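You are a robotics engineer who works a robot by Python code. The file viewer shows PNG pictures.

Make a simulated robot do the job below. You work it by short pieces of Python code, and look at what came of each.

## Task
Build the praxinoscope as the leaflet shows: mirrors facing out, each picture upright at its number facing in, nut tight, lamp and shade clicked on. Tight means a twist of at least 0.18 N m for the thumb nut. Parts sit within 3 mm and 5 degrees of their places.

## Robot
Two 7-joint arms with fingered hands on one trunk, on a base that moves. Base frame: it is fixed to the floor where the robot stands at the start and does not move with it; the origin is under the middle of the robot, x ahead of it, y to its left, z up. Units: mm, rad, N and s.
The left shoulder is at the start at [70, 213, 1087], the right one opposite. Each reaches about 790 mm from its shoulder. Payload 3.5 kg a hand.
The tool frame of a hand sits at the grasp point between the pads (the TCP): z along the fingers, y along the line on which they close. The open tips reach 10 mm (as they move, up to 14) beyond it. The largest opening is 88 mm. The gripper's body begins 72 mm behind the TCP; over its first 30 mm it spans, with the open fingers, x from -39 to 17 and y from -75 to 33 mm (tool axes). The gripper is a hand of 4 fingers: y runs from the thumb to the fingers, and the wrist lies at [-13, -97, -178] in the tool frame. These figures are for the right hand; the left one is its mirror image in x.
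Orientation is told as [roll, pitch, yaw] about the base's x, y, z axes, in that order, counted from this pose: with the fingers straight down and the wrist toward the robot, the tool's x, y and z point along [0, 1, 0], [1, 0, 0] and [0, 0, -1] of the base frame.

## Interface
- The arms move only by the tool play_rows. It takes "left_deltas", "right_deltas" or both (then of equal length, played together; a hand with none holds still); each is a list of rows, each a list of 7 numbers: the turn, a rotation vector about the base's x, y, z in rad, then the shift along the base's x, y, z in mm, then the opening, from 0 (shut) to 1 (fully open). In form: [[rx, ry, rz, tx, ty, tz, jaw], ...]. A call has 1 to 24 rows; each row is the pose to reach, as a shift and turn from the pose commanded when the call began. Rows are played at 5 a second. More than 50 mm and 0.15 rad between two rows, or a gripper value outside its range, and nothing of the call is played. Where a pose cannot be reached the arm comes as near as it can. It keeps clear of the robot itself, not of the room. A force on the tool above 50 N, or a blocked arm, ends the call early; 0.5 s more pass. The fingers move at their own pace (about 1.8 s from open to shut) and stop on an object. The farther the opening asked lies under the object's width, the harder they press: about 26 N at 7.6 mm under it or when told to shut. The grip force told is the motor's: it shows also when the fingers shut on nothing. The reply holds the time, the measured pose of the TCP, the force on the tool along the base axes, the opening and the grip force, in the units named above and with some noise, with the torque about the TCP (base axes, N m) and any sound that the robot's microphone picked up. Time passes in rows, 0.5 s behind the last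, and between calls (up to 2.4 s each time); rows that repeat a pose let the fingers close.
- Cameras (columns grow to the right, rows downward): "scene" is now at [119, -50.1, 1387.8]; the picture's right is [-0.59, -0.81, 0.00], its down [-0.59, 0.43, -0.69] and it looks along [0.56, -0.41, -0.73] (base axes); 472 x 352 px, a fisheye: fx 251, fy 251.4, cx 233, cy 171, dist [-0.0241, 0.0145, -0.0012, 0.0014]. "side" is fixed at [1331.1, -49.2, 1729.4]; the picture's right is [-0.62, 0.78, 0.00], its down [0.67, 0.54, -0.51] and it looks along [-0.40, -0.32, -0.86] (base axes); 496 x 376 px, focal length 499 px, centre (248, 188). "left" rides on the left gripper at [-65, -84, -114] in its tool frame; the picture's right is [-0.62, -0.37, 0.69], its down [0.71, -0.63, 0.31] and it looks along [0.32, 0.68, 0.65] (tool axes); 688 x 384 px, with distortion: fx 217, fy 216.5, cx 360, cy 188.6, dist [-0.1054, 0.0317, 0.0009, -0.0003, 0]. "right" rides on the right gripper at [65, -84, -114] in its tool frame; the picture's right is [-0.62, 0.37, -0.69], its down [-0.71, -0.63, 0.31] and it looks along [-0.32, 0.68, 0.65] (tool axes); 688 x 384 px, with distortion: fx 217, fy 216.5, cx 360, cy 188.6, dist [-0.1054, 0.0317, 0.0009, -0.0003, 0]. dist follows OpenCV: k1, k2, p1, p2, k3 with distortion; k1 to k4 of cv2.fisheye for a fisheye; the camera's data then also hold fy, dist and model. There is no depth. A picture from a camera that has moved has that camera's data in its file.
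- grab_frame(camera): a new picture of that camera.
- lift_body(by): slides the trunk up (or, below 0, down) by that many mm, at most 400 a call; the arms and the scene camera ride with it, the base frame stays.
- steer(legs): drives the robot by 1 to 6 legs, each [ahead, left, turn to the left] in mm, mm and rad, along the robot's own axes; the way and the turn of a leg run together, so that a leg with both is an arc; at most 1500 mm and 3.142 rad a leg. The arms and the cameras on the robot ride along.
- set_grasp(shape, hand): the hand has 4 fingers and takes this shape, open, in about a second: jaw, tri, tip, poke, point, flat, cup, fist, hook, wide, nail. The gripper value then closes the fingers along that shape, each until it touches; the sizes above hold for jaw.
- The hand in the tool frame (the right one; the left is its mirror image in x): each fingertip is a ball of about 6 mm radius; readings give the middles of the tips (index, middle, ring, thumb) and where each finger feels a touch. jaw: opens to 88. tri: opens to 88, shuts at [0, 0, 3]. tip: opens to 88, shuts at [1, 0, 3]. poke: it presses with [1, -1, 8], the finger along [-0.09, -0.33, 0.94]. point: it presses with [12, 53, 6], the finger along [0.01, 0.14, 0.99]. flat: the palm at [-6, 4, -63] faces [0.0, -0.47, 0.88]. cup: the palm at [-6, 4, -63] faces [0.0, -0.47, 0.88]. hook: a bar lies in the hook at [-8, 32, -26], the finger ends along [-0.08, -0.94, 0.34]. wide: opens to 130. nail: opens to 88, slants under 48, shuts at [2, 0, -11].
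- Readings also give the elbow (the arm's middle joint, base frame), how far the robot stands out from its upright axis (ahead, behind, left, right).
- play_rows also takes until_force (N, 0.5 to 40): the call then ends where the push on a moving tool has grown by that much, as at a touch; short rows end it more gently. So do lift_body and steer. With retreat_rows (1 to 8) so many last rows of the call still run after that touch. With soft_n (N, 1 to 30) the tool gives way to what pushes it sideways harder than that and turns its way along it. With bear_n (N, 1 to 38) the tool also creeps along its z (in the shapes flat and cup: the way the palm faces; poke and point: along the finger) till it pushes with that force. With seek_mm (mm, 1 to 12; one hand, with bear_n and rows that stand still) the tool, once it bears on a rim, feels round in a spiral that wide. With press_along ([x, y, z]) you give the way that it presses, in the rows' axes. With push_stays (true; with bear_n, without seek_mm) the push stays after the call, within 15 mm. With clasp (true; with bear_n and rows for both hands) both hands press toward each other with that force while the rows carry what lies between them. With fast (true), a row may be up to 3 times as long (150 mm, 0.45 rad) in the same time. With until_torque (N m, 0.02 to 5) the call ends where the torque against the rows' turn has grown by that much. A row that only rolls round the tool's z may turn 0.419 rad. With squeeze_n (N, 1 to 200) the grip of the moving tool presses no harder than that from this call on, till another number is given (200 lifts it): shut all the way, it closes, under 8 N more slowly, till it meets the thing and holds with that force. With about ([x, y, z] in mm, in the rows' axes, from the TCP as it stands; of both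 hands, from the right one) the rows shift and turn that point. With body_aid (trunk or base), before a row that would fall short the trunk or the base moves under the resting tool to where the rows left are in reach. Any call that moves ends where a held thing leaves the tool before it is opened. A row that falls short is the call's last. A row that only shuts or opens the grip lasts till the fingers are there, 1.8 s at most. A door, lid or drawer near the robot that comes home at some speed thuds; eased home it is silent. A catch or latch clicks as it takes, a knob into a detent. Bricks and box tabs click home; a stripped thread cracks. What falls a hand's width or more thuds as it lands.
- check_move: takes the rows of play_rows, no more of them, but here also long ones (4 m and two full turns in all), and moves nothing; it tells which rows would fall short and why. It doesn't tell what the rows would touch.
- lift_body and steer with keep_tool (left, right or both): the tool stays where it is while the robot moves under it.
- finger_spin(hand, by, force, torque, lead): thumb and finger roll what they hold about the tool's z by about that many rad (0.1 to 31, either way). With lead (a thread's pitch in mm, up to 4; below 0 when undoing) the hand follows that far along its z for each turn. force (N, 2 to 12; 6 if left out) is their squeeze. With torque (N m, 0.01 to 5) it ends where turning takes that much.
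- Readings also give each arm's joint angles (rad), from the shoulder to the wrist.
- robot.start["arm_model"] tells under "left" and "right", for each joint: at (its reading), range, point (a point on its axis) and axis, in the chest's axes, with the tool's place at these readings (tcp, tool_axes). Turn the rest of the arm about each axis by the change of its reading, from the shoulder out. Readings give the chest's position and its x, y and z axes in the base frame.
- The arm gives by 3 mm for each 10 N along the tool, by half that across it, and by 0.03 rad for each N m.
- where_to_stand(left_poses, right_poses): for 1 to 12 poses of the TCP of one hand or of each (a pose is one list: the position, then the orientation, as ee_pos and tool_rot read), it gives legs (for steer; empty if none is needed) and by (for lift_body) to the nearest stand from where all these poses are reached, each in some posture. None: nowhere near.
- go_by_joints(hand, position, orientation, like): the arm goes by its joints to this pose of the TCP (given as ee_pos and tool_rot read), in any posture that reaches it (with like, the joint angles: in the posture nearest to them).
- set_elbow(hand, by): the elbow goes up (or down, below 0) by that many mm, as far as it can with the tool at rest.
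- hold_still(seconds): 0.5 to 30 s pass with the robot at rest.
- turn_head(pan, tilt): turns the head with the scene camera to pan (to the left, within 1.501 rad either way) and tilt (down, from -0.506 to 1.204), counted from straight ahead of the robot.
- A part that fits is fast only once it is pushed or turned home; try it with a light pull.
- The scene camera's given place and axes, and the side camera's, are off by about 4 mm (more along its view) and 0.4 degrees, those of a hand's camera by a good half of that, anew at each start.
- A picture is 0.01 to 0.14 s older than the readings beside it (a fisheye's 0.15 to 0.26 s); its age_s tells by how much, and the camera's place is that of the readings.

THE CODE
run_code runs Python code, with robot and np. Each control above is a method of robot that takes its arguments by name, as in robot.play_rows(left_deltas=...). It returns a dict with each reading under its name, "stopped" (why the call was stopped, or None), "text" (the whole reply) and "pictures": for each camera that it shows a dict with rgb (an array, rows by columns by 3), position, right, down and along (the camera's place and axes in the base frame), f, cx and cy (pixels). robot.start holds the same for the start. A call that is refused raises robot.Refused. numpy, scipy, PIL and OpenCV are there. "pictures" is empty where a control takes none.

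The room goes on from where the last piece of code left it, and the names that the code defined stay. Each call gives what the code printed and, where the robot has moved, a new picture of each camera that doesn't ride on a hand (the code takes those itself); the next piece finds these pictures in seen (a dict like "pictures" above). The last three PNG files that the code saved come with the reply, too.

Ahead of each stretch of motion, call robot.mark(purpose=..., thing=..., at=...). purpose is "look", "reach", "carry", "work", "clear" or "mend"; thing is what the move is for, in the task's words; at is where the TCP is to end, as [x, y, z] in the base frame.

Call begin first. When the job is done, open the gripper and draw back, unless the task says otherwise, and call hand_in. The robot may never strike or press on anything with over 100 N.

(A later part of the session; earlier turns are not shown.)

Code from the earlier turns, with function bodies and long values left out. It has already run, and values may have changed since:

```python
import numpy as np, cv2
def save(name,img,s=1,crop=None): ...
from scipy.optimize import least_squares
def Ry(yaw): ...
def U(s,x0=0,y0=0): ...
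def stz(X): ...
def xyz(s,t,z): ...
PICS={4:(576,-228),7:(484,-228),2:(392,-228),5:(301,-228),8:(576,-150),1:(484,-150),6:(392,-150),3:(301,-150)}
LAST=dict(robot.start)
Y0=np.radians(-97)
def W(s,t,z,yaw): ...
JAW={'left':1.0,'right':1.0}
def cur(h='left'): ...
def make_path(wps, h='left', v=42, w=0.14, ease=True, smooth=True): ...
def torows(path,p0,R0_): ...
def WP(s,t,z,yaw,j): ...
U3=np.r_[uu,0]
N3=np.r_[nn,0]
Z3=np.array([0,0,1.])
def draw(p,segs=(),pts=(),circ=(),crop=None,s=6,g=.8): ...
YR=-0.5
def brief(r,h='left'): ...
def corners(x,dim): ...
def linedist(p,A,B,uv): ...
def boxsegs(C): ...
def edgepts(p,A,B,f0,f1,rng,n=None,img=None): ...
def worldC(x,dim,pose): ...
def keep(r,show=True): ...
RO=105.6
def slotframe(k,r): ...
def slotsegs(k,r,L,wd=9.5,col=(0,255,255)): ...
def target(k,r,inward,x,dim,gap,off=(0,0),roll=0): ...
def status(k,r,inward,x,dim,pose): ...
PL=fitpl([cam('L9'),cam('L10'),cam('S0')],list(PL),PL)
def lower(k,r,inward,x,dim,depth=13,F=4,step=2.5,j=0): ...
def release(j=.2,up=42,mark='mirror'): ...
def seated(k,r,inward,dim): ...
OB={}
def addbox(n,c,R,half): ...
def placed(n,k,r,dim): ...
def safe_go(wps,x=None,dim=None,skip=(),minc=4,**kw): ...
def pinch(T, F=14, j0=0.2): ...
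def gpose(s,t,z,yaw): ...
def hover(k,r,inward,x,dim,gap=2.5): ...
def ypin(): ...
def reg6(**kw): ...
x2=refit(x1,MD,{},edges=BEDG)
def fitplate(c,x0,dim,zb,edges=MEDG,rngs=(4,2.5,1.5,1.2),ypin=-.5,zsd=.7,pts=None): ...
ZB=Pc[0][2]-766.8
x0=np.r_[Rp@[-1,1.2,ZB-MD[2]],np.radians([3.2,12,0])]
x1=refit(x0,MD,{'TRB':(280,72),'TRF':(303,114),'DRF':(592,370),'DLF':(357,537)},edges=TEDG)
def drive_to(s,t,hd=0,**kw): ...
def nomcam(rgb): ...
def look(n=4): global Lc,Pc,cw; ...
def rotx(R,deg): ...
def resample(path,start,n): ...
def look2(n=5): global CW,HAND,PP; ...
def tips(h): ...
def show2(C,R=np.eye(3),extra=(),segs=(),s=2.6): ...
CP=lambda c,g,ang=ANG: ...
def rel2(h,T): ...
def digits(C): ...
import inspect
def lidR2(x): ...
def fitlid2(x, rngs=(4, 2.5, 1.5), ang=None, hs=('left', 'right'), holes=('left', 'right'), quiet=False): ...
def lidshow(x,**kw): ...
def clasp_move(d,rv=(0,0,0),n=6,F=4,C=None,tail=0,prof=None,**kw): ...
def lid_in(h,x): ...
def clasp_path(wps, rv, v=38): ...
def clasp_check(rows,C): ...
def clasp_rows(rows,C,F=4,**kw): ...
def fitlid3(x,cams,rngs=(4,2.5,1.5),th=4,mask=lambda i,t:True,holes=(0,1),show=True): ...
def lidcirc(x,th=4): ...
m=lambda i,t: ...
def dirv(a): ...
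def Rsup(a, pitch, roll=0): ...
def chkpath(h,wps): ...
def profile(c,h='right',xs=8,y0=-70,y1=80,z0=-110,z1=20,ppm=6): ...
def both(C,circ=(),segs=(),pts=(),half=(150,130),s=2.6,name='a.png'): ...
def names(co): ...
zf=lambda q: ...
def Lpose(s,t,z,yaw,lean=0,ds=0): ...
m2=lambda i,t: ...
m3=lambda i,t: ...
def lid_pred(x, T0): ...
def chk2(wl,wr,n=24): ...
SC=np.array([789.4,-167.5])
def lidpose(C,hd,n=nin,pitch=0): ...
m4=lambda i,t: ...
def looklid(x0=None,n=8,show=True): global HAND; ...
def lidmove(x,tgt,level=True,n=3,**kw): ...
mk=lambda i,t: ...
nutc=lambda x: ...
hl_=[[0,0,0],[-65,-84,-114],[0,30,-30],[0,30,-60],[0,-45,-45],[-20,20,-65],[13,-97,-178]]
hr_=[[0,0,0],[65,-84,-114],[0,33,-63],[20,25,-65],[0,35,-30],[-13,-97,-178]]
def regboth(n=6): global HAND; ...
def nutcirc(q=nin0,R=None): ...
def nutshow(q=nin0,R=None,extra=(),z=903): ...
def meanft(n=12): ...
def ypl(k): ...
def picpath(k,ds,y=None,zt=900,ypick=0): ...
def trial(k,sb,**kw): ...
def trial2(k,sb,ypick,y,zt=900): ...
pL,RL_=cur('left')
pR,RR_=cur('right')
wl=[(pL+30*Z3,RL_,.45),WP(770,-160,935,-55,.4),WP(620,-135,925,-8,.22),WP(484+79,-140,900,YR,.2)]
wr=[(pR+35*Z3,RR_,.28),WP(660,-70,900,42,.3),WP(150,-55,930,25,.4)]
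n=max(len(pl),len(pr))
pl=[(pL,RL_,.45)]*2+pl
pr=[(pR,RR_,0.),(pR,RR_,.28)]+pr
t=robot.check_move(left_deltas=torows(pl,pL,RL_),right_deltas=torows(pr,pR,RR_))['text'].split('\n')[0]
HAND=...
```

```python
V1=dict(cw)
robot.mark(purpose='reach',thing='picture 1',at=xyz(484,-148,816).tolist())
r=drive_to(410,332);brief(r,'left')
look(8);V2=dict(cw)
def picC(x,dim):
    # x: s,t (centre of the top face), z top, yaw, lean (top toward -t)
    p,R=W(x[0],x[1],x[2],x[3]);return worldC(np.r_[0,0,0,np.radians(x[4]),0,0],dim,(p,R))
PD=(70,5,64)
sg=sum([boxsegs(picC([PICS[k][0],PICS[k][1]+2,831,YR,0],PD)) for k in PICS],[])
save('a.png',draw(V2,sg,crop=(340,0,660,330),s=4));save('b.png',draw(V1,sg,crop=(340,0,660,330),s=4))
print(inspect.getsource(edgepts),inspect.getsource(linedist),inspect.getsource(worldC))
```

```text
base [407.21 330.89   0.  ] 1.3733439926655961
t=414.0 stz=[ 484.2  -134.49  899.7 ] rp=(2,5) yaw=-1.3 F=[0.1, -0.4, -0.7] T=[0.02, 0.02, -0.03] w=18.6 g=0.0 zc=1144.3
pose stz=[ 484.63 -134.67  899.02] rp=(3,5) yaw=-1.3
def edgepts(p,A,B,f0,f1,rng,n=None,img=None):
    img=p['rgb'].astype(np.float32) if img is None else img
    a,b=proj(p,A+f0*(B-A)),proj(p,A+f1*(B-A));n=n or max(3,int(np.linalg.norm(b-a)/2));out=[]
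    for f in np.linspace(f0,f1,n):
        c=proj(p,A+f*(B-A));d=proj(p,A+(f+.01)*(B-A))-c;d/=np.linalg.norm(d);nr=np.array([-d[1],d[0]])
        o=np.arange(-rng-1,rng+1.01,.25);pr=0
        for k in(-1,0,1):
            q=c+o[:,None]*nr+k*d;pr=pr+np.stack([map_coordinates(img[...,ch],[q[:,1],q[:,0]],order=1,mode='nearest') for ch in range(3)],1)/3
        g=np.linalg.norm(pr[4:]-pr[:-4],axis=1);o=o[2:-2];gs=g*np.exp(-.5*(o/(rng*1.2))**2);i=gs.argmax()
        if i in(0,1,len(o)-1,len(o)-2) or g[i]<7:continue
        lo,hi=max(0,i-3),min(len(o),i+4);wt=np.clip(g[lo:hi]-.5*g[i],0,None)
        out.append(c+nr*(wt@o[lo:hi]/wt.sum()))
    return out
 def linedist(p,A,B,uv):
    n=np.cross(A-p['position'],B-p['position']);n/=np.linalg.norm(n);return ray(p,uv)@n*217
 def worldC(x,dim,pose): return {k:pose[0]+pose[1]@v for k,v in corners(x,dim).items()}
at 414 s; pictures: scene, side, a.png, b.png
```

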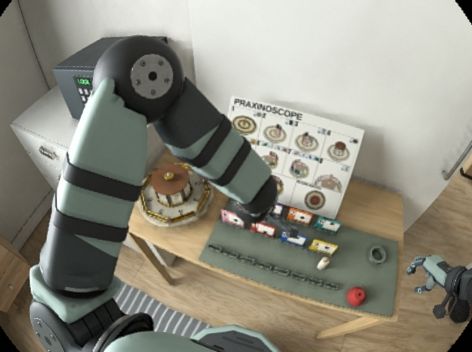

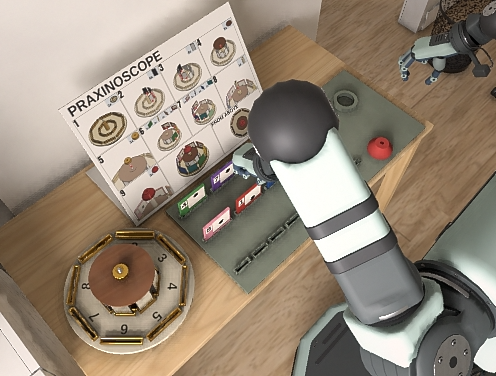

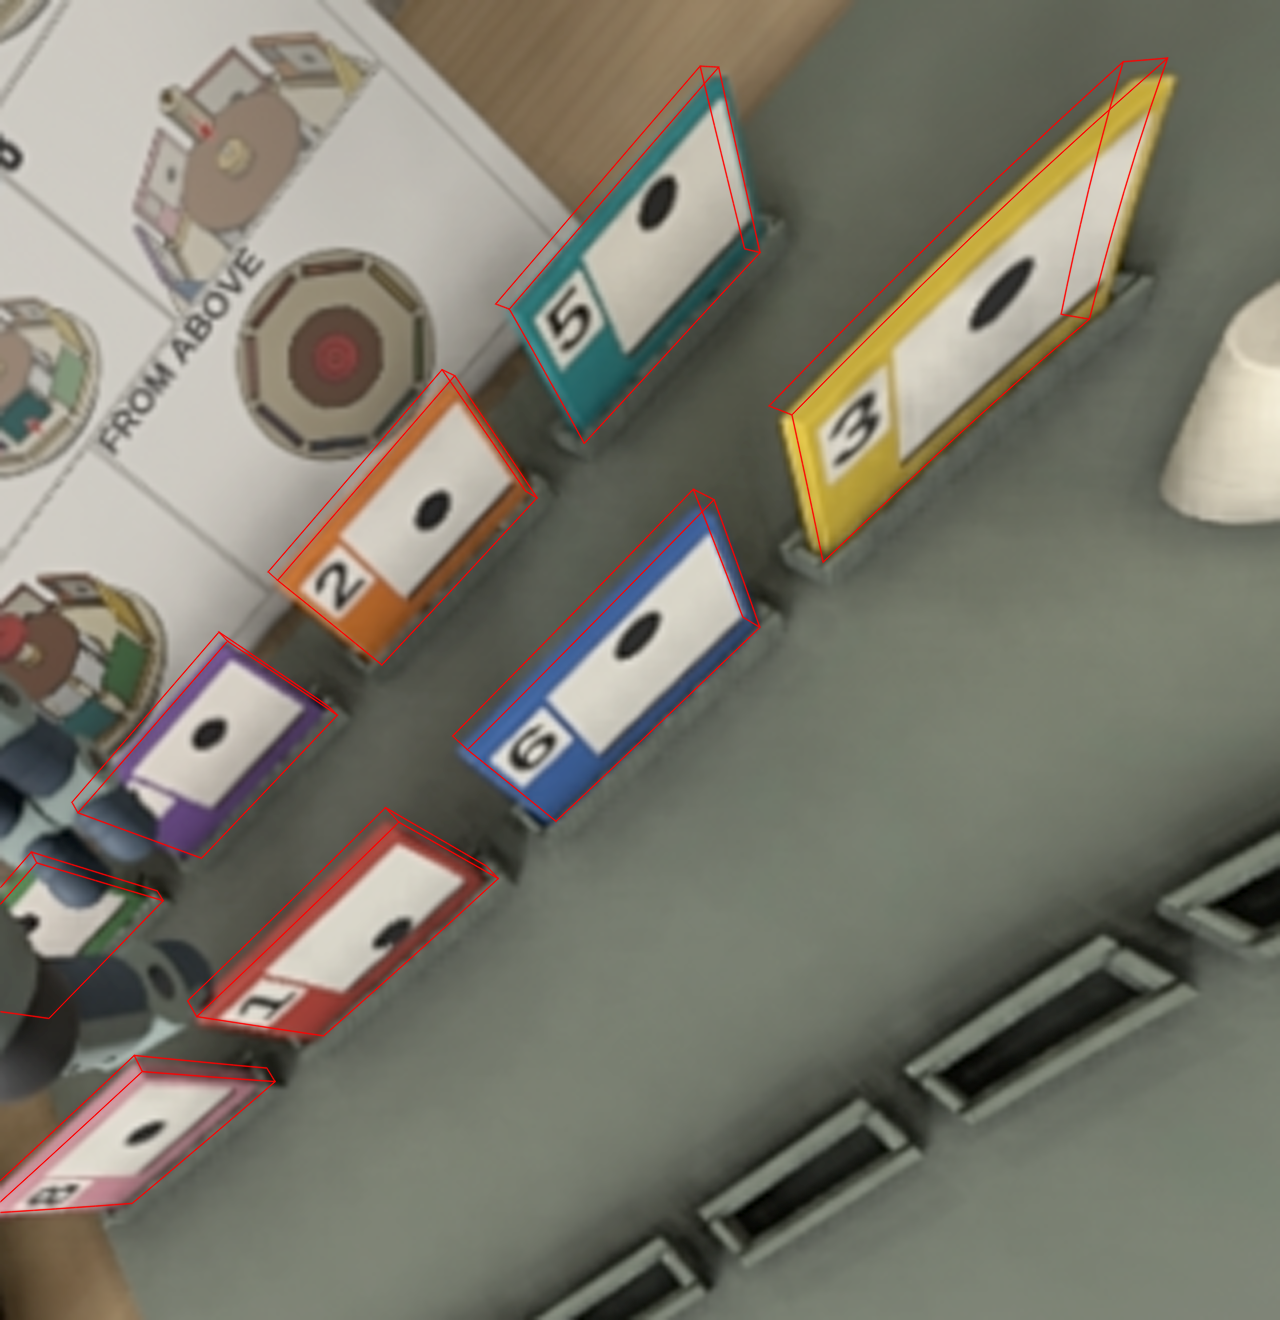

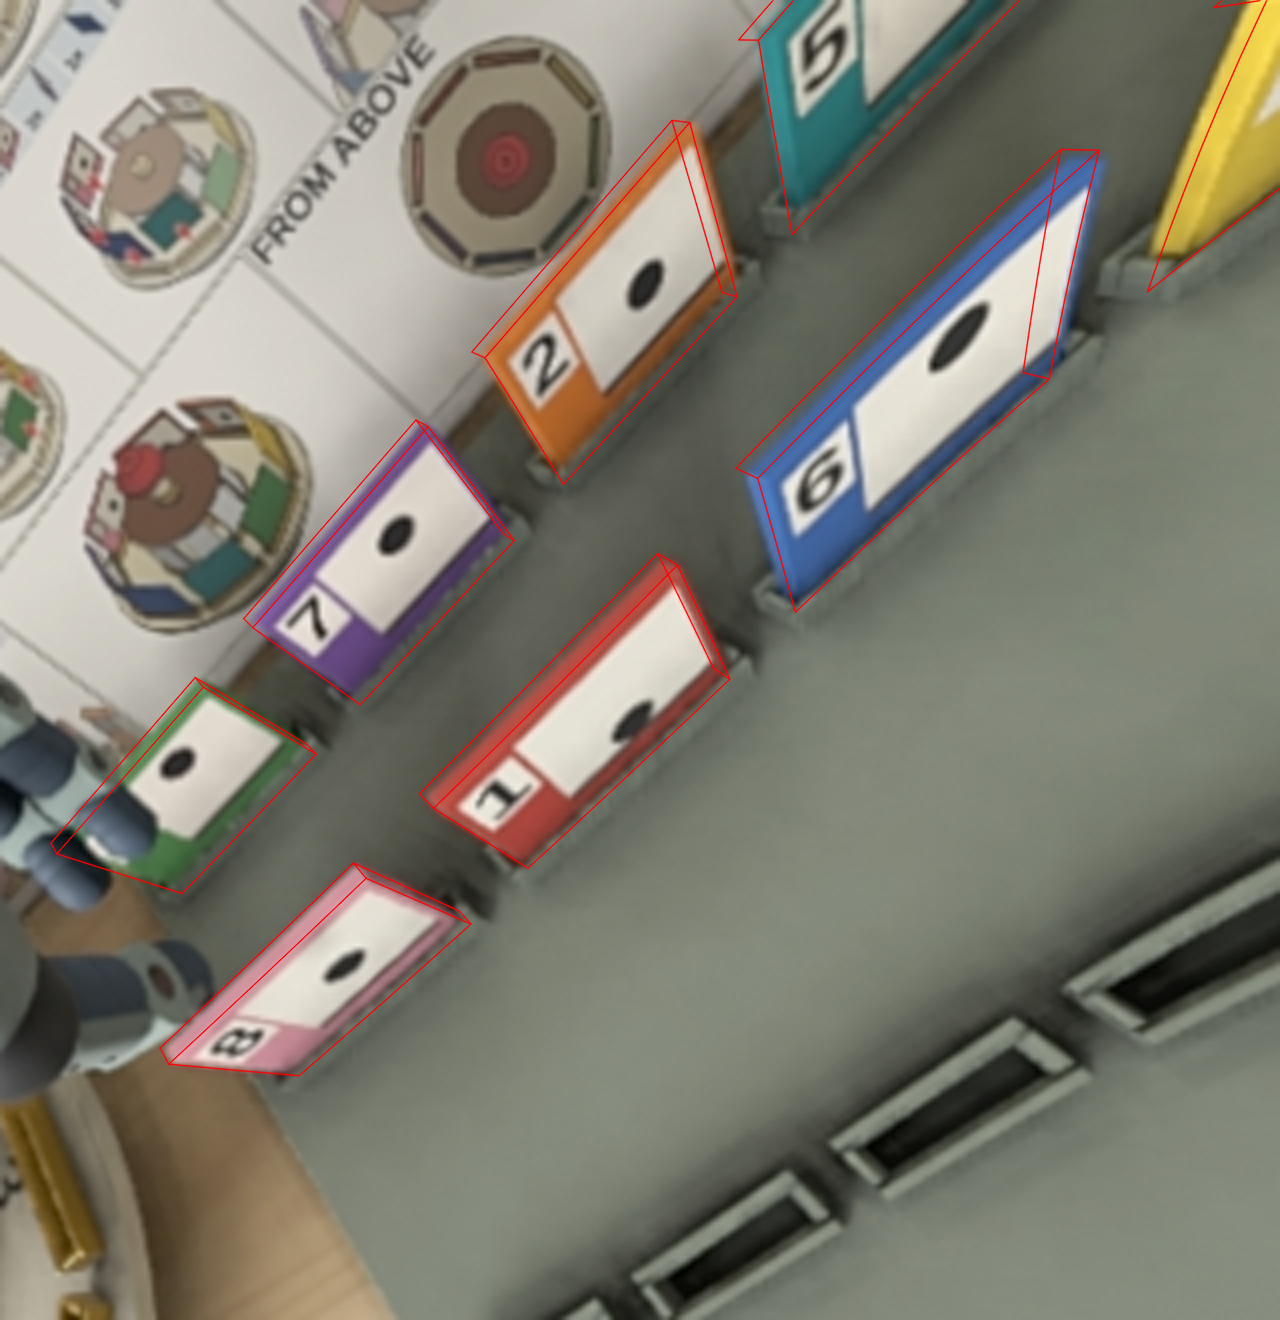

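```python
def sil(c,C):
    # silhouette edges of a box seen from c: list of (a,b)
    o=c['position'];cen=np.mean(list(C.values()),0)
    def vis(ch):
        P=np.array([v for k,v in C.items() if ch in k]);m_=P.mean(0);return (o-m_)@(m_-cen)>0
    V={ch:vis(ch) for ch in'TDRLFB'};E=[]
    for a in'RL':
        for b in'FB':
            if V[a]!=V[b]:E.append(('T'+a+b,'D'+a+b))
    for a in'TD':
        for b in'FB':
            if V[a]!=V[b]:E.append((a+'R'+b,a+'L'+b))
    return E
KS=[1,2,3,4,5,6,7,8];use={0:[1,2,6,7,8],1:[1,2,3,5,6]}
def unpack(x):
    return {k:np.r_[x[4+3*i:6+3*i],x[0],x[3],x[6+3*i]] for i,k in enumerate(KS)},(x[1],x[2],x[0]-767.5),x[-3:]
x=np.r_[829.5,69,5,YR,np.concatenate([[PICS[k][0]-.5,PICS[k][1]+2.5,0] for k in KS]),0,0,0];x00=x.copy()
for rng in(3,2,1.3):
    P,dim,off=unpack(x);E=[]
    for vi,c in enumerate((V1,V2)):
        c={**c,'position':c['position']+off*vi}
        for k in use[vi]+([4] if vi==0 else []):
            C=picC(P[k],dim)
            for a,b in sil(c,C):
                if a[0]=='D':continue
                if k==4 and 'L' in a[1] and b[0]=='D':continue
                e=edgepts(c,C[a],C[b],.08,(.45 if k==4 else .92) if b[0]=='T' else .72,rng)
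                if len(e)>1:E.append((vi,k,a,b,np.array(e)))
    def f(x):
        P,dim,off=unpack(x);Cs={k:picC(P[k],dim) for k in KS};r=[]
        for vi,k,a,b,e in E:
            c=(V1,V2)[vi];r.append(linedist({**c,'position':c['position']+off*vi},Cs[k][a],Cs[k][b],e))
        r=np.concatenate(r)/.4;return np.r_[np.sign(r)*np.sqrt(np.log1p(r*r))*.6,off/1.,[P[k][4]/1.5 for k in KS],(x[2]-5)/.3,[(P[k][1]+P[k][4]*np.pi/180*58-(x00[5+3*i]))/2 for i,k in enumerate(KS)]]
    s=least_squares(f,x);x=s.x
P,dim,off=unpack(x);print(dim,x[0],x[3],off,np.sqrt(np.diag(np.linalg.inv(s.jac.T@s.jac)))[:4])
for k in KS:print(k,P[k])
PFIT=P
sg=sum([boxsegs(picC(P[k],dim)) for k in KS],[])
save('a.png',draw({**V2,'position':V2['position']+off},sg,crop=(380,100,560,280),s=7))
```

```text
(np.float64(67.36200764260602), np.float64(5.184024041813325), np.float64(60.77979056550657)) 828.2797905655066 -0.5673865090748418 [ 0.04 -0.41  0.69] [1.01 0.42 0.25 0.15]
1 [ 485.06 -147.7   828.28   -0.57    0.13]
2 [ 391.82 -225.38  828.28   -0.57   -0.3 ]
3 [ 301.84 -146.26  828.28   -0.57    0.76]
4 [ 577.83 -226.81  828.28   -0.57    0.48]
5 [ 301.9  -224.45  828.28   -0.57   -0.27]
6 [ 392.33 -146.87  828.28   -0.57   -0.36]
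7 [ 484.31 -226.18  828.28   -0.57    0.46]
8 [ 577.15 -148.46  828.28   -0.57   -0.25]
at 414 s; pictures: a.png
```

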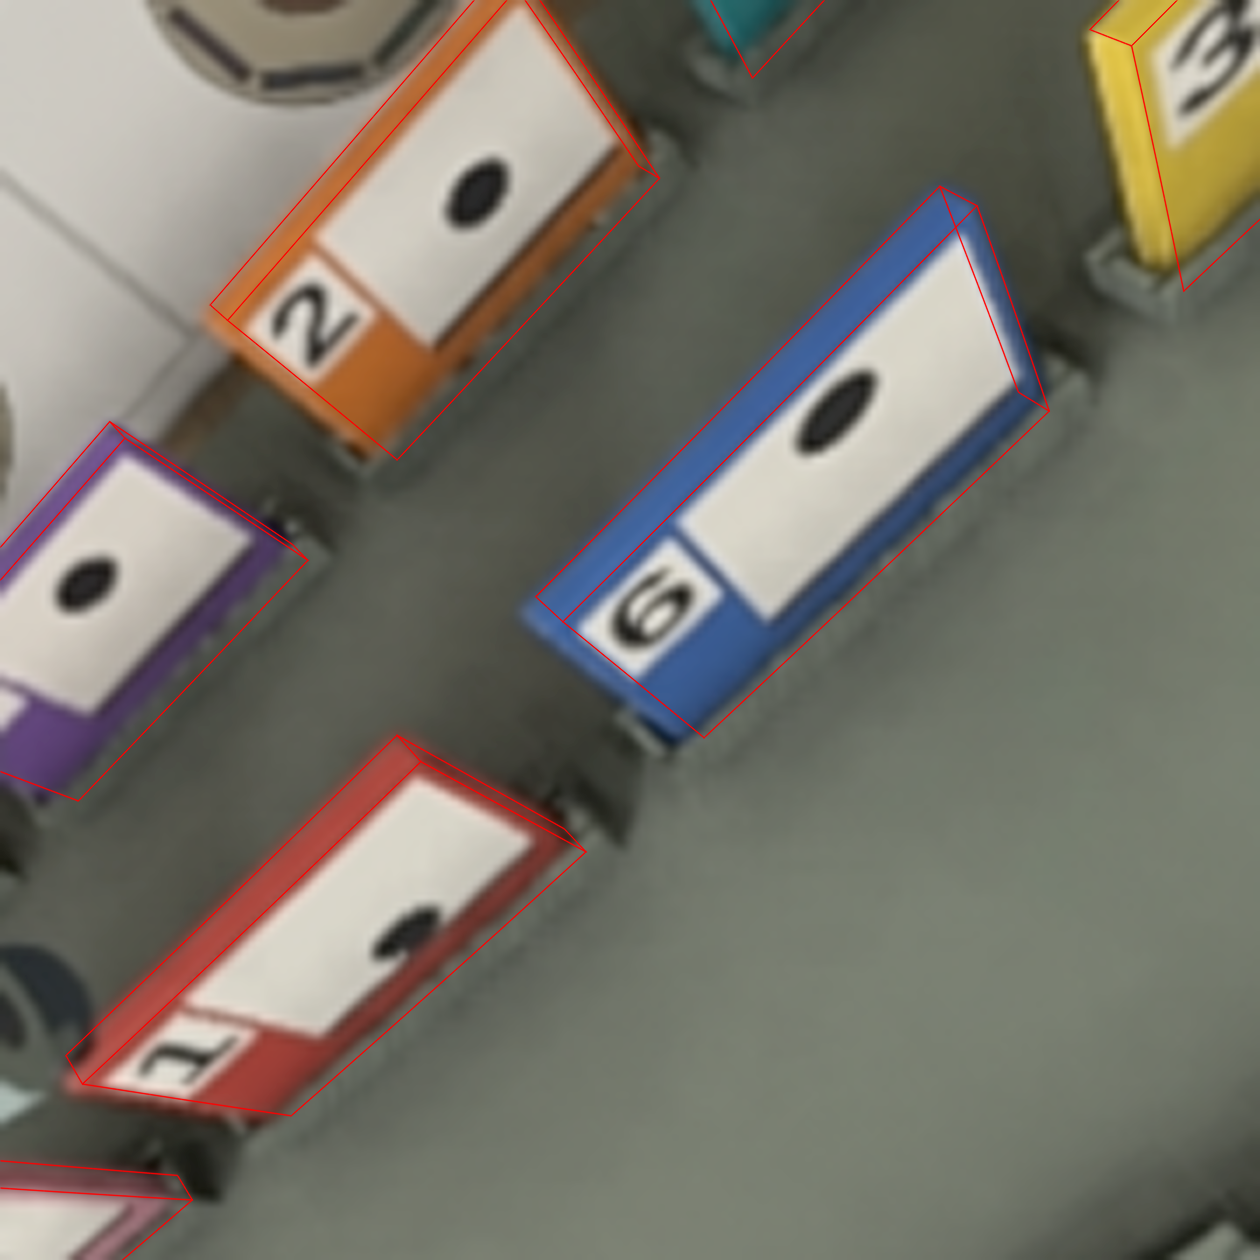

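```python
x[1]=70.3
for i in range(8):x[4+3*i]+=1.4
for rng in(1.1,1.0):
    P,dim,off=unpack(x);E=[]
    for vi,c in enumerate((V1,V2)):
        c={**c,'position':c['position']+off*vi}
        for k in use[vi]+([4] if vi==0 else []):
            C=picC(P[k],dim)
            for a,b in sil(c,C):
                if a[0]=='D':continue
                if k==4 and 'L' in a[1] and b[0]=='D':continue
                f0,f1=(.08,.45 if k==4 else .92) if b[0]=='T' else((.5,.78) if a[1]=='L' else(.08,.72))
                e=edgepts(c,C[a],C[b],f0,f1,rng)
                if len(e)>1:E.append((vi,k,a,b,np.array(e)))
    s=least_squares(f,x);x=s.x
P,dim,off=unpack(x);print(dim,x[0],x[3],off)
for k in KS:print(k,P[k])
PFIT=P
sg=sum([boxsegs(picC(P[k],dim)) for k in KS],[])
save('a.png',draw({**V2,'position':V2['position']+off},sg,crop=(380,100,560,280),s=7))
```

```text
(np.float64(69.77542170098127), np.float64(4.957575063626575), np.float64(61.01890237366797)) 828.518902373668 -0.34890552766023025 [-0.3  -0.41  0.68]
1 [ 486.   -147.7   828.52   -0.35   -0.36]
2 [ 393.07 -225.2   828.52   -0.35    0.02]
3 [ 300.97 -146.3   828.52   -0.35   -0.14]
4 [ 578.99 -226.62  828.52   -0.35    0.42]
5 [ 302.68 -224.38  828.52   -0.35   -0.25]
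6 [ 393.43 -146.88  828.52   -0.35   -0.05]
7 [ 485.42 -226.04  828.52   -0.35    0.2 ]
8 [ 578.41 -148.41  828.52   -0.35    0.27]
at 414 s; pictures: a.png
```

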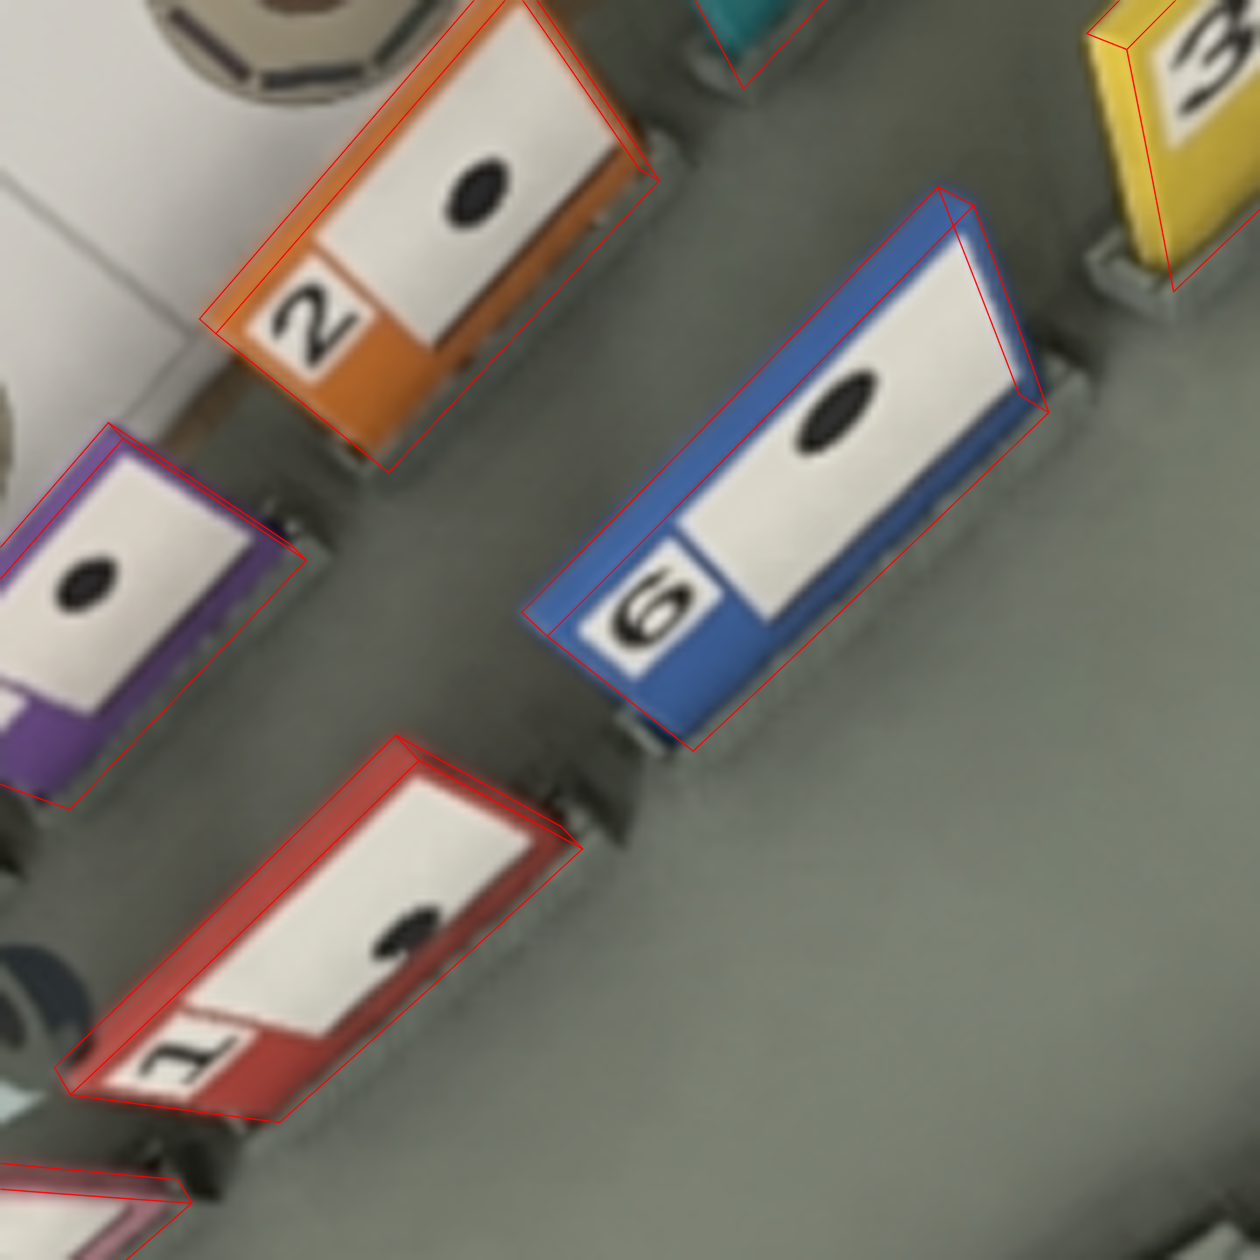

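```python
PD=(70,5,60)
PICS={3:(301.5,-146.2),6:(393.5,-147),1:(486,-147.8),8:(578.4,-148.6),5:(301.8,-224.4),2:(393,-225.2),7:(485.4,-226),4:(578,-226.7)}
EYE=np.stack([U3,N3,Z3],1)
for k,(s_,t_) in PICS.items():addbox('p%d'%k,xyz(s_,t_,798),EYE,(35,2.5,30.5))
def fetch_pic(k,wps,yaw=0,F=9,z=812.3):
    global ZB,x0,HAND
    HAND='left';s_,t_=PICS[k];G=gpose(s_,t_+(.5 if yaw==0 else -.5),z,YR+yaw)
    robot.mark(purpose='reach',thing='picture %d'%k,at=list(map(float,G[0])))
    safe_go(wps+[(G[0]+[0,0,42],G[1],.2),(*G,.2)],skip=('p%d'%k,))
    look(3);assert np.linalg.norm(Pc[0]-G[0])<5
    pinch(G,F);OB.pop('p%d'%k);assert LAST['left_grasp_force']>F*.6 and 'left_touch' in LAST
    look(3);ZB=Pc[0][2]-767.5;x0=np.r_[(Pc[1].T@(xyz(s_,t_,828)-Pc[0]))[0],.3,ZB-PD[2],np.radians([2,0,0])];print(x0)
fetch_pic(1,[])
CRP=(335,165,455,295)
def inhand_show(x,name='a.png',s=6):
    c=nomcam(Lc['rgb']);save(name,np.hstack([draw(c,crop=CRP,s=s),draw(c,boxsegs(corners(x,PD)),crop=CRP,s=s)]))
inhand_show(x0)
```

```text
clearance [('p8', 35.2), ('p7', 39.8), ('p6', 46.0), ('p2', 63.8)]
t=415.3 stz=[ 484.84 -149.53  811.8 ] rp=(-1,-3) yaw=-0.5 F=[0.6, 0.5, 0.3] T=[-0.02, 0.03, -0.02] w=18.6 g=0.0 zc=1144.3
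pose stz=[ 484.93 -148.8   811.33] rp=(-0,-3) yaw=-0.5
t=416.9 stz=[ 486.23 -148.55  813.5 ] rp=(-1,-3) yaw=-0.5 F=[-0.8, -0.3, -0.2] T=[-0.01, -0.01, 0.02] w=5.0 g=9.2 zc=1144.3
   > left_mean force: [0.0, -0.07, 0.36]
   > left_touch: [[-6.8, 1.9, 3.1], [6.8, 2.6, 3.3], -, [-0.4, -3.0, 2.1]]
   > right_mean force: [0.01, -0.03, -0.28]
pose stz=[ 486.46 -148.04  813.3 ] rp=(0,-3) yaw=-0.5
[ -0.46   0.3  -14.2    0.03   0.     0.  ]
at 417 s; pictures: scene, side, a.png
```

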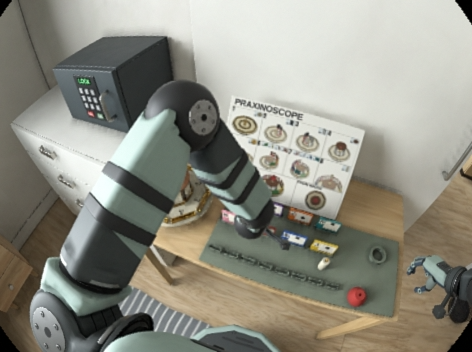

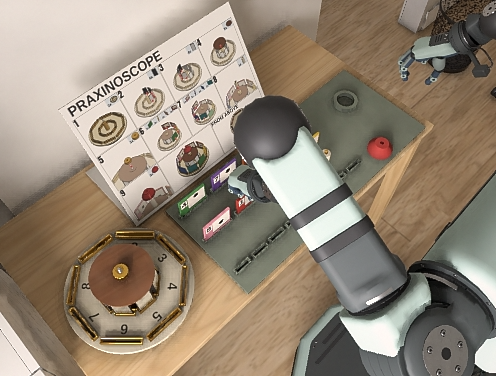

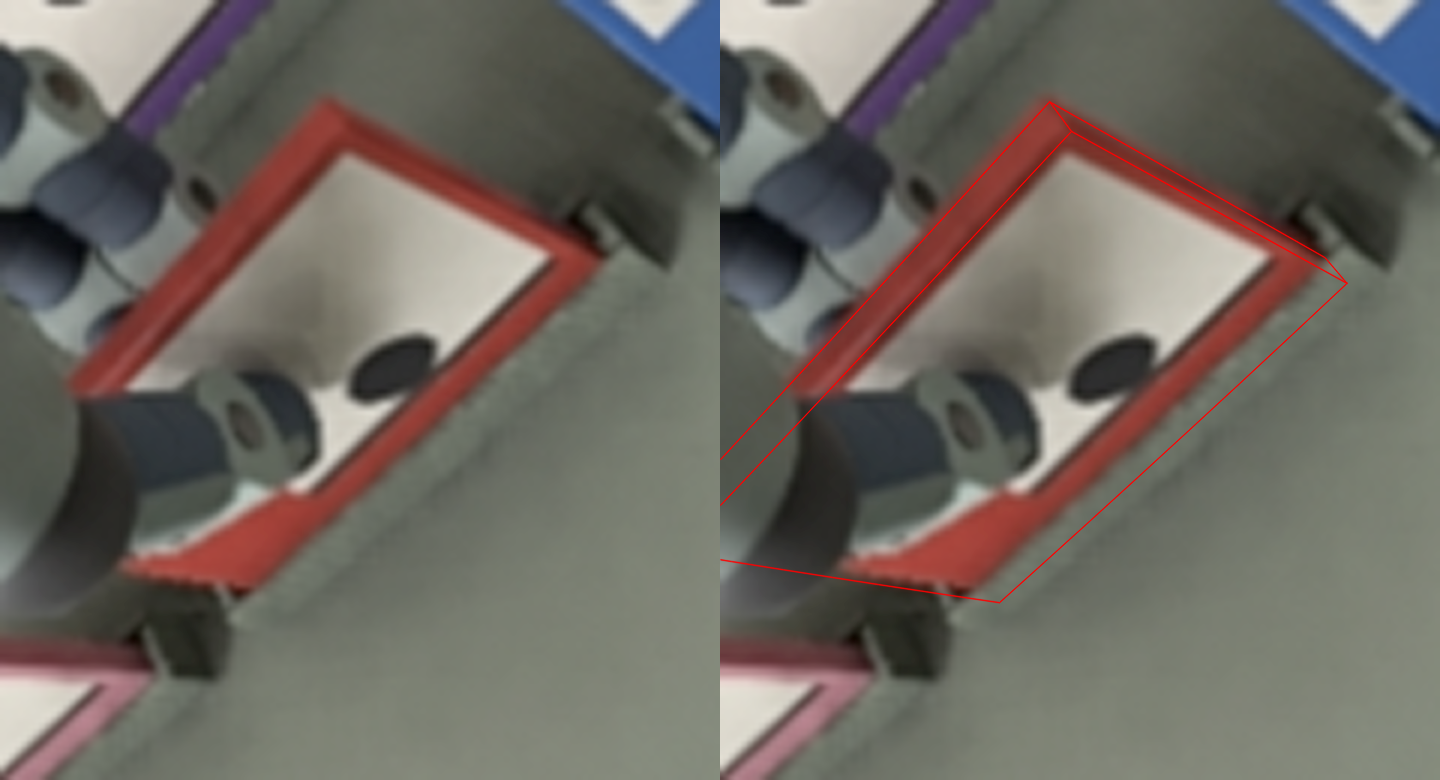

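```python
PEDG=[('DRF','DLF',.06,.94),('TLF','DLF',.45,.93),('TRB','DRB',.1,.93),('TRB','TLB',.04,.42)]
def picfit(x,rngs=(2.5,1.6,1.2),edges=PEDG,pts=None):
    return fitplate(nomcam(Lc['rgb']),x,PD,ZB,edges=edges,rngs=rngs,ypin=ypin(),zsd=1.2,pts=pts)
def picshow(k,x,s=5):
    sg=sum([slotsegs(j,RO,75) for j in((k-2)%8+1,k,k%8+1)],[]);cr=(330,150,485,310)
    save('a.png',np.hstack([draw(cw,crop=cr,s=s),draw(cw,sg+boxsegs(worldC(x,PD,Pc)),crop=cr,s=s)]))
def carry_pic(k,wps,inward=False,gap=24):
    global x1
    T=target(k,RO,inward,x0,PD,gap);p,R=cur('left')
    robot.mark(purpose='carry',thing='picture %d'%k,at=list(map(float,T[0])))
    safe_go([(p+22*Z3,R,0.)]+wps(T)+[(*T,0.)],x=x0,dim=PD,minc=3)
    look(6);reg6();x1=picfit(x0);status(k,RO,inward,x1,PD,Pc);picshow(k,x1)
print(PL)
carry_pic(1,lambda T:[WP(500,-152,900,0,0),WP(640,-225,908,0,0),(T[0]+xyz(-60,0,18)-xyz(0,0,0),T[1],0.)])
```

```text
{'s': np.float64(789.442295567524), 't': np.float64(-167.51575044910658), 'yaw': np.float64(-0.7651676491921166), 'z': np.float64(813.4607889818984), 'RI': np.float64(52.89430802605664), 'RO': np.float64(105.5631435405808), 'wi': np.float64(9.79805175377158), 'wo': np.float64(9.808177622201706), 'Li': np.float64(36.98281020367168), 'Lo': np.float64(75.04636970997062)}
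clearance [('p8', 12.0), ('p6', 22.2), ('lid2', 23.7), ('lid', 29.3)]
t=420.3 stz=[ 786.95 -273.13  883.1 ] rp=(-3,-36) yaw=-0.4 F=[0.2, 0.1, -0.5] T=[0.02, 0.02, 0.02] w=4.1 g=8.9 zc=1145.2
   > left_touch: [[-7.0, 2.4, 2.4], [6.7, 2.7, 2.9], -, [0.4, -1.7, 1.9]]
pose stz=[ 787.12 -273.57  883.08] rp=(-2,-36) yaw=-0.5
reg [ 1.96 -0.28 -0.65] [-0.29 -0.48 -0.76] dyaw 1.33 74 med px 0.2 stz=[ 789.1  -273.61  882.42] rp=(-1,-36) yaw=-0.5
  platter yaw 0.56
top [ -0.88   2.35 -14.54] rot deg [ 5.11 -1.08  1.37] bottom [-1.94 -3.01 45.21] res [(34, 0.01), (12, -0.02), (23, 0.0), (19, 0.01)] pri [-0.5 -0.5]
bottom vs slot (along,across,depth) [ -3.35  -0.88 -23.67] tilt deg [ 3.04 -1.1   2.48]
at 420 s; pictures: scene, side, a.png
```

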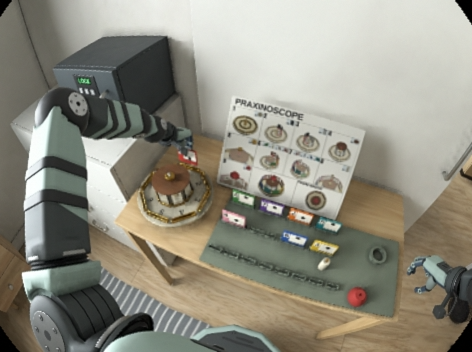

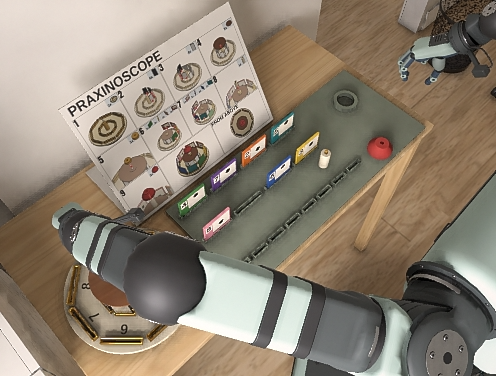

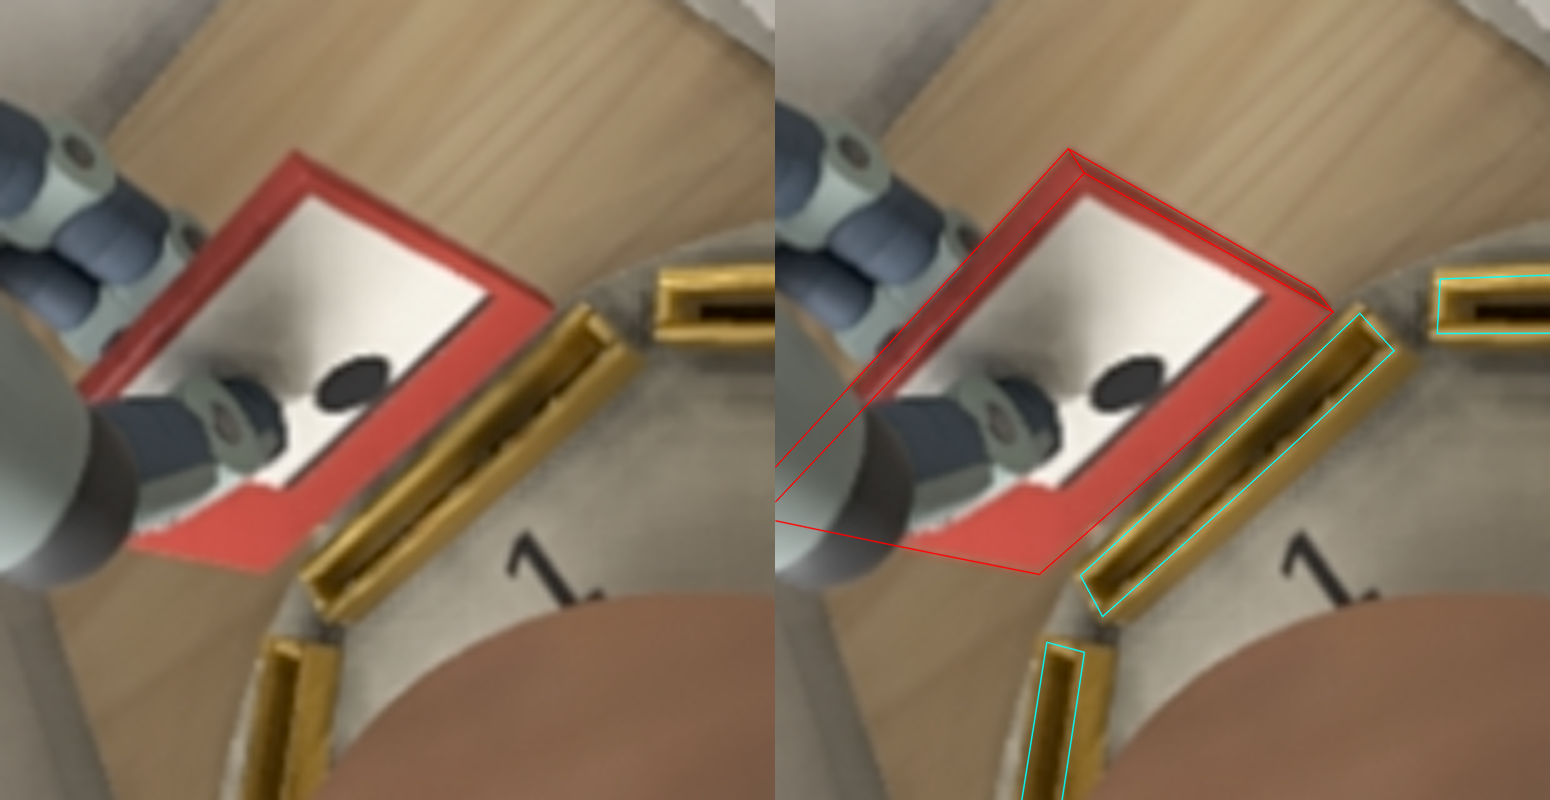

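```python
def finish_pic(k,x,inward=False,F=4,edges=PEDG):
    global x2
    hover(k,RO,inward,x,PD,2.5)
    x2=picfit(x,rngs=(1.3,1.1),edges=edges);e1,a1=status(k,RO,inward,x,PD,Pc);e2,a2=status(k,RO,inward,x2,PD,Pc)
    if np.abs(e1-e2)[:2].max()<.7 and np.abs(a1-a2).max()<1.6 and np.abs(e2[:2]).max()<2.5:return insert_pic(k,(x+x2)/2,inward,F)
    picshow(k,x2);print('PAUSED')
def insert_pic(k,x,inward=False,F=4):
    lower(k,RO,inward,x,PD,depth=15,F=F);look();reg6();e,a=status(k,RO,inward,x,PD,Pc)
    if e[2]>8.5:
        release(mark='picture %d'%k);placed('P%d'%k,k,RO,PD);look();reg6()
        cr=(330,150,490,310);save('a.png',np.hstack([draw(cw,crop=cr,s=4.8),draw(cw,boxsegs(seated(k,RO,inward,PD)),crop=cr,s=4.8)]));return True
    picshow(k,x);print('NOT RELEASED');return False
finish_pic(1,x1)
```

```text
t=421.1 stz=[ 789.41 -271.01  861.5 ] rp=(19,-84) yaw=1.8 F=[-0.2, -0.6, -0.8] T=[0.03, -0.02, 0.03] w=4.1 g=8.8 zc=1145.2
   > left_touch: [[-6.8, 1.8, 3.2], [7.3, 2.3, 2.3], -, [-0.2, -2.3, 1.9]]
pose stz=[ 788.73 -270.73  861.46] rp=(19,-84) yaw=1.8
reg [ 1.34  0.33 -0.41] [-0.05 -0.31 -0.47] dyaw -0.02 45 med px 0.15 stz=[ 790.02 -270.24  861.05] rp=(20,-84) yaw=1.7
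  platter yaw 0.54
top [ -0.92   2.09 -14.85] rot deg [ 5.   -1.12  1.38] bottom [-2.03 -3.15 44.91] res [(34, -0.01), (12, -0.11), (23, 0.06), (19, -0.03)] pri [-1.  -0.7]
bottom vs slot (along,across,depth) [-1.43 -2.03 -2.26] tilt deg [0.33 0.09 0.12]
bottom vs slot (along,across,depth) [-1.53 -2.19 -2.55] tilt deg [0.21 0.05 0.14]
STOPPED: stopped in row 7 (left hand): the force on the tool changed by as much as was asked; the commanded pose now lies on the row's line, as far along as the tool got
t=422.9 stz=[ 792.47 -272.96  853.9 ] rp=(20,-84) yaw=1.7 F=[-0.2, 0.2, -0.1] T=[-0.01, -0.02, 0.02] w=5.4 g=8.8 zc=1145.2
   > left_touch: [[-7.8, 3.0, 3.0], [7.3, 2.2, 2.4], -, [0.5, -2.9, 2.7]]
   > stopped in row 7 (left hand): the force on the tool changed by as much as was asked; the commanded pose now lies on the row's line, as far along as the tool got
pose stz=[ 792.02 -273.18  853.59] rp=(21,-83) yaw=1.7
reg [ 1.1  -1.05  0.45] [-0.26 -0.42 -0.47] dyaw 1.74 50 med px 0.13 stz=[ 793.24 -274.1   854.04] rp=(21,-84) yaw=1.6
  platter yaw 2.27
bottom vs slot (along,across,depth) [-1.48  1.77  4.61] tilt deg [0.28 0.16 1.94]
NOT RELEASED
at 423 s; pictures: scene, side, a.png
```

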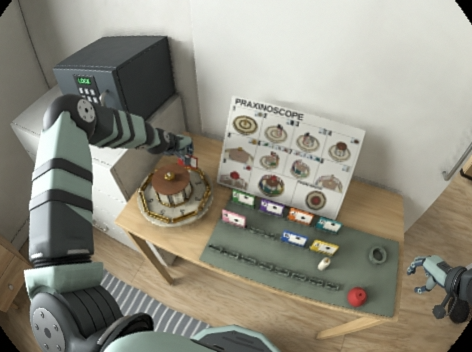

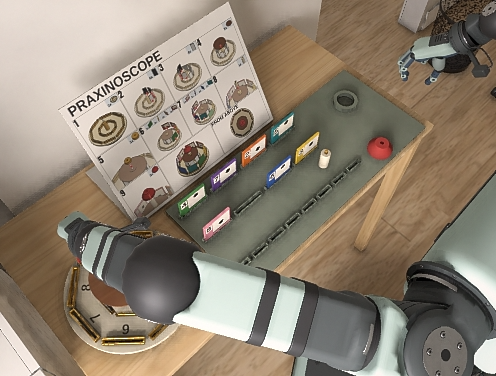

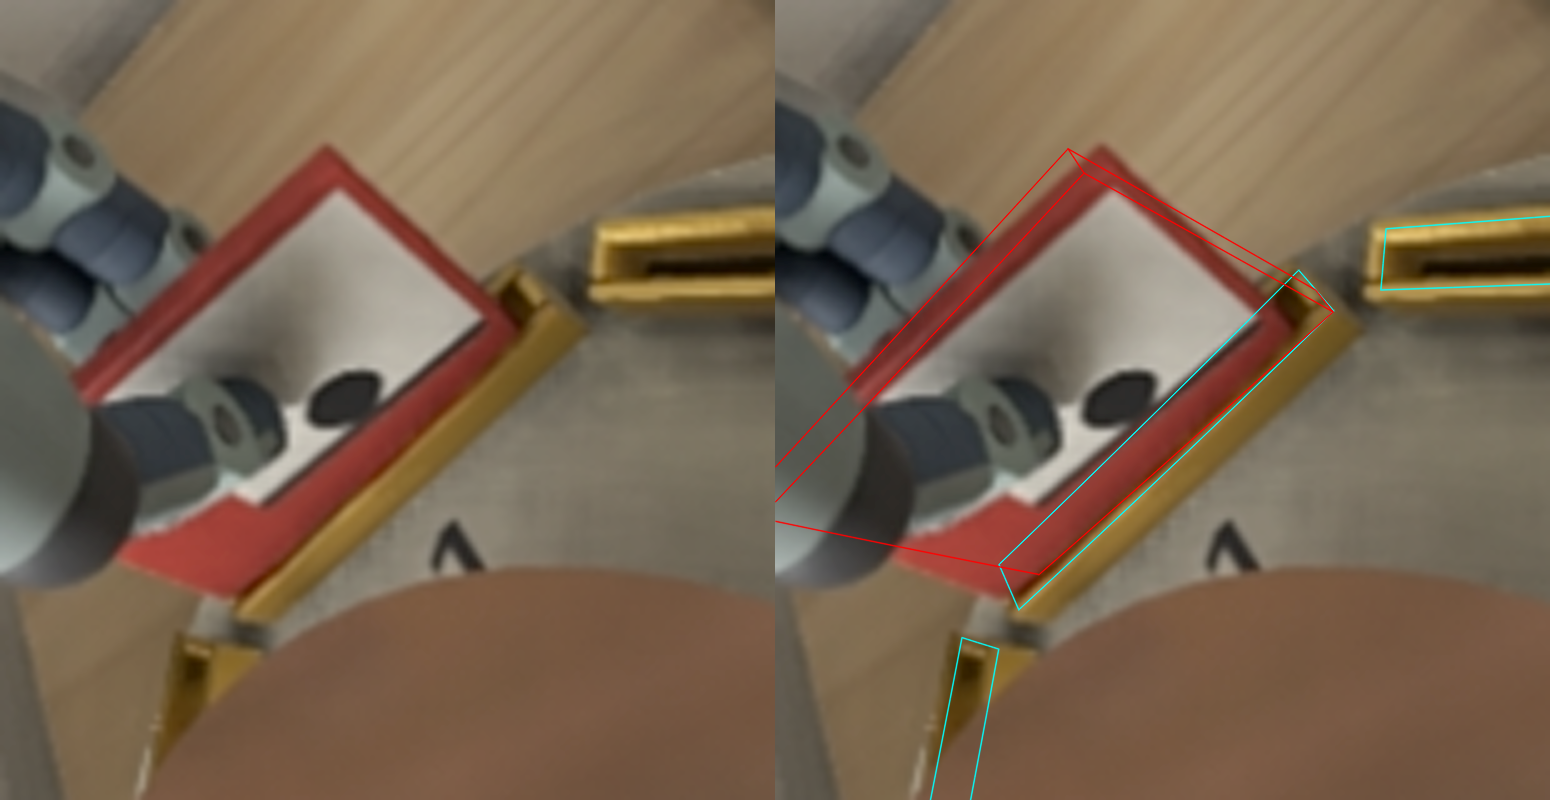

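```python
up5=U(5,330,150)
ED2=[('TLF','DLF',.5,.9),('TRB','DRB',.1,.75),('TRB','TLB',.04,.42)]
_zb=ZB
xs=fitplate(nomcam(Lc['rgb']),x2,PD,ZB,edges=ED2,rngs=(2,1.3),ypin=ypin(),zsd=4,pts={'TRB':up5(326,143),'DLF':up5(232,601)})
status(1,RO,False,xs,PD,Pc);picshow(1,xs)
c_,o_=slotframe(1,RO);Rw=np.array([np.cross(o_,-Z3),o_,-Z3]).T
for n_,v in worldC(xs,PD,Pc).items():
    if n_[0]=='D':print(n_,Rw.T@(v-c_))
```

```text
top [ -4.06   1.5  -16.31] rot deg [ 4.83  7.87 -0.23] bottom [ 4.14 -3.55 42.91] res [(9, -0.04), (17, -0.04), (20, -0.03)] pri [ 0.  -0.7]
bottom vs slot (along,across,depth) [4.6  1.17 2.38] tilt deg [ 0.    9.06 -0.03]
DRF [-29.96  -1.31   7.89]
DRB [-29.96   3.69   7.89]
DLF [39.17 -1.35 -3.13]
DLB [39.17  3.65 -3.13]
at 423 s; pictures: a.png
```

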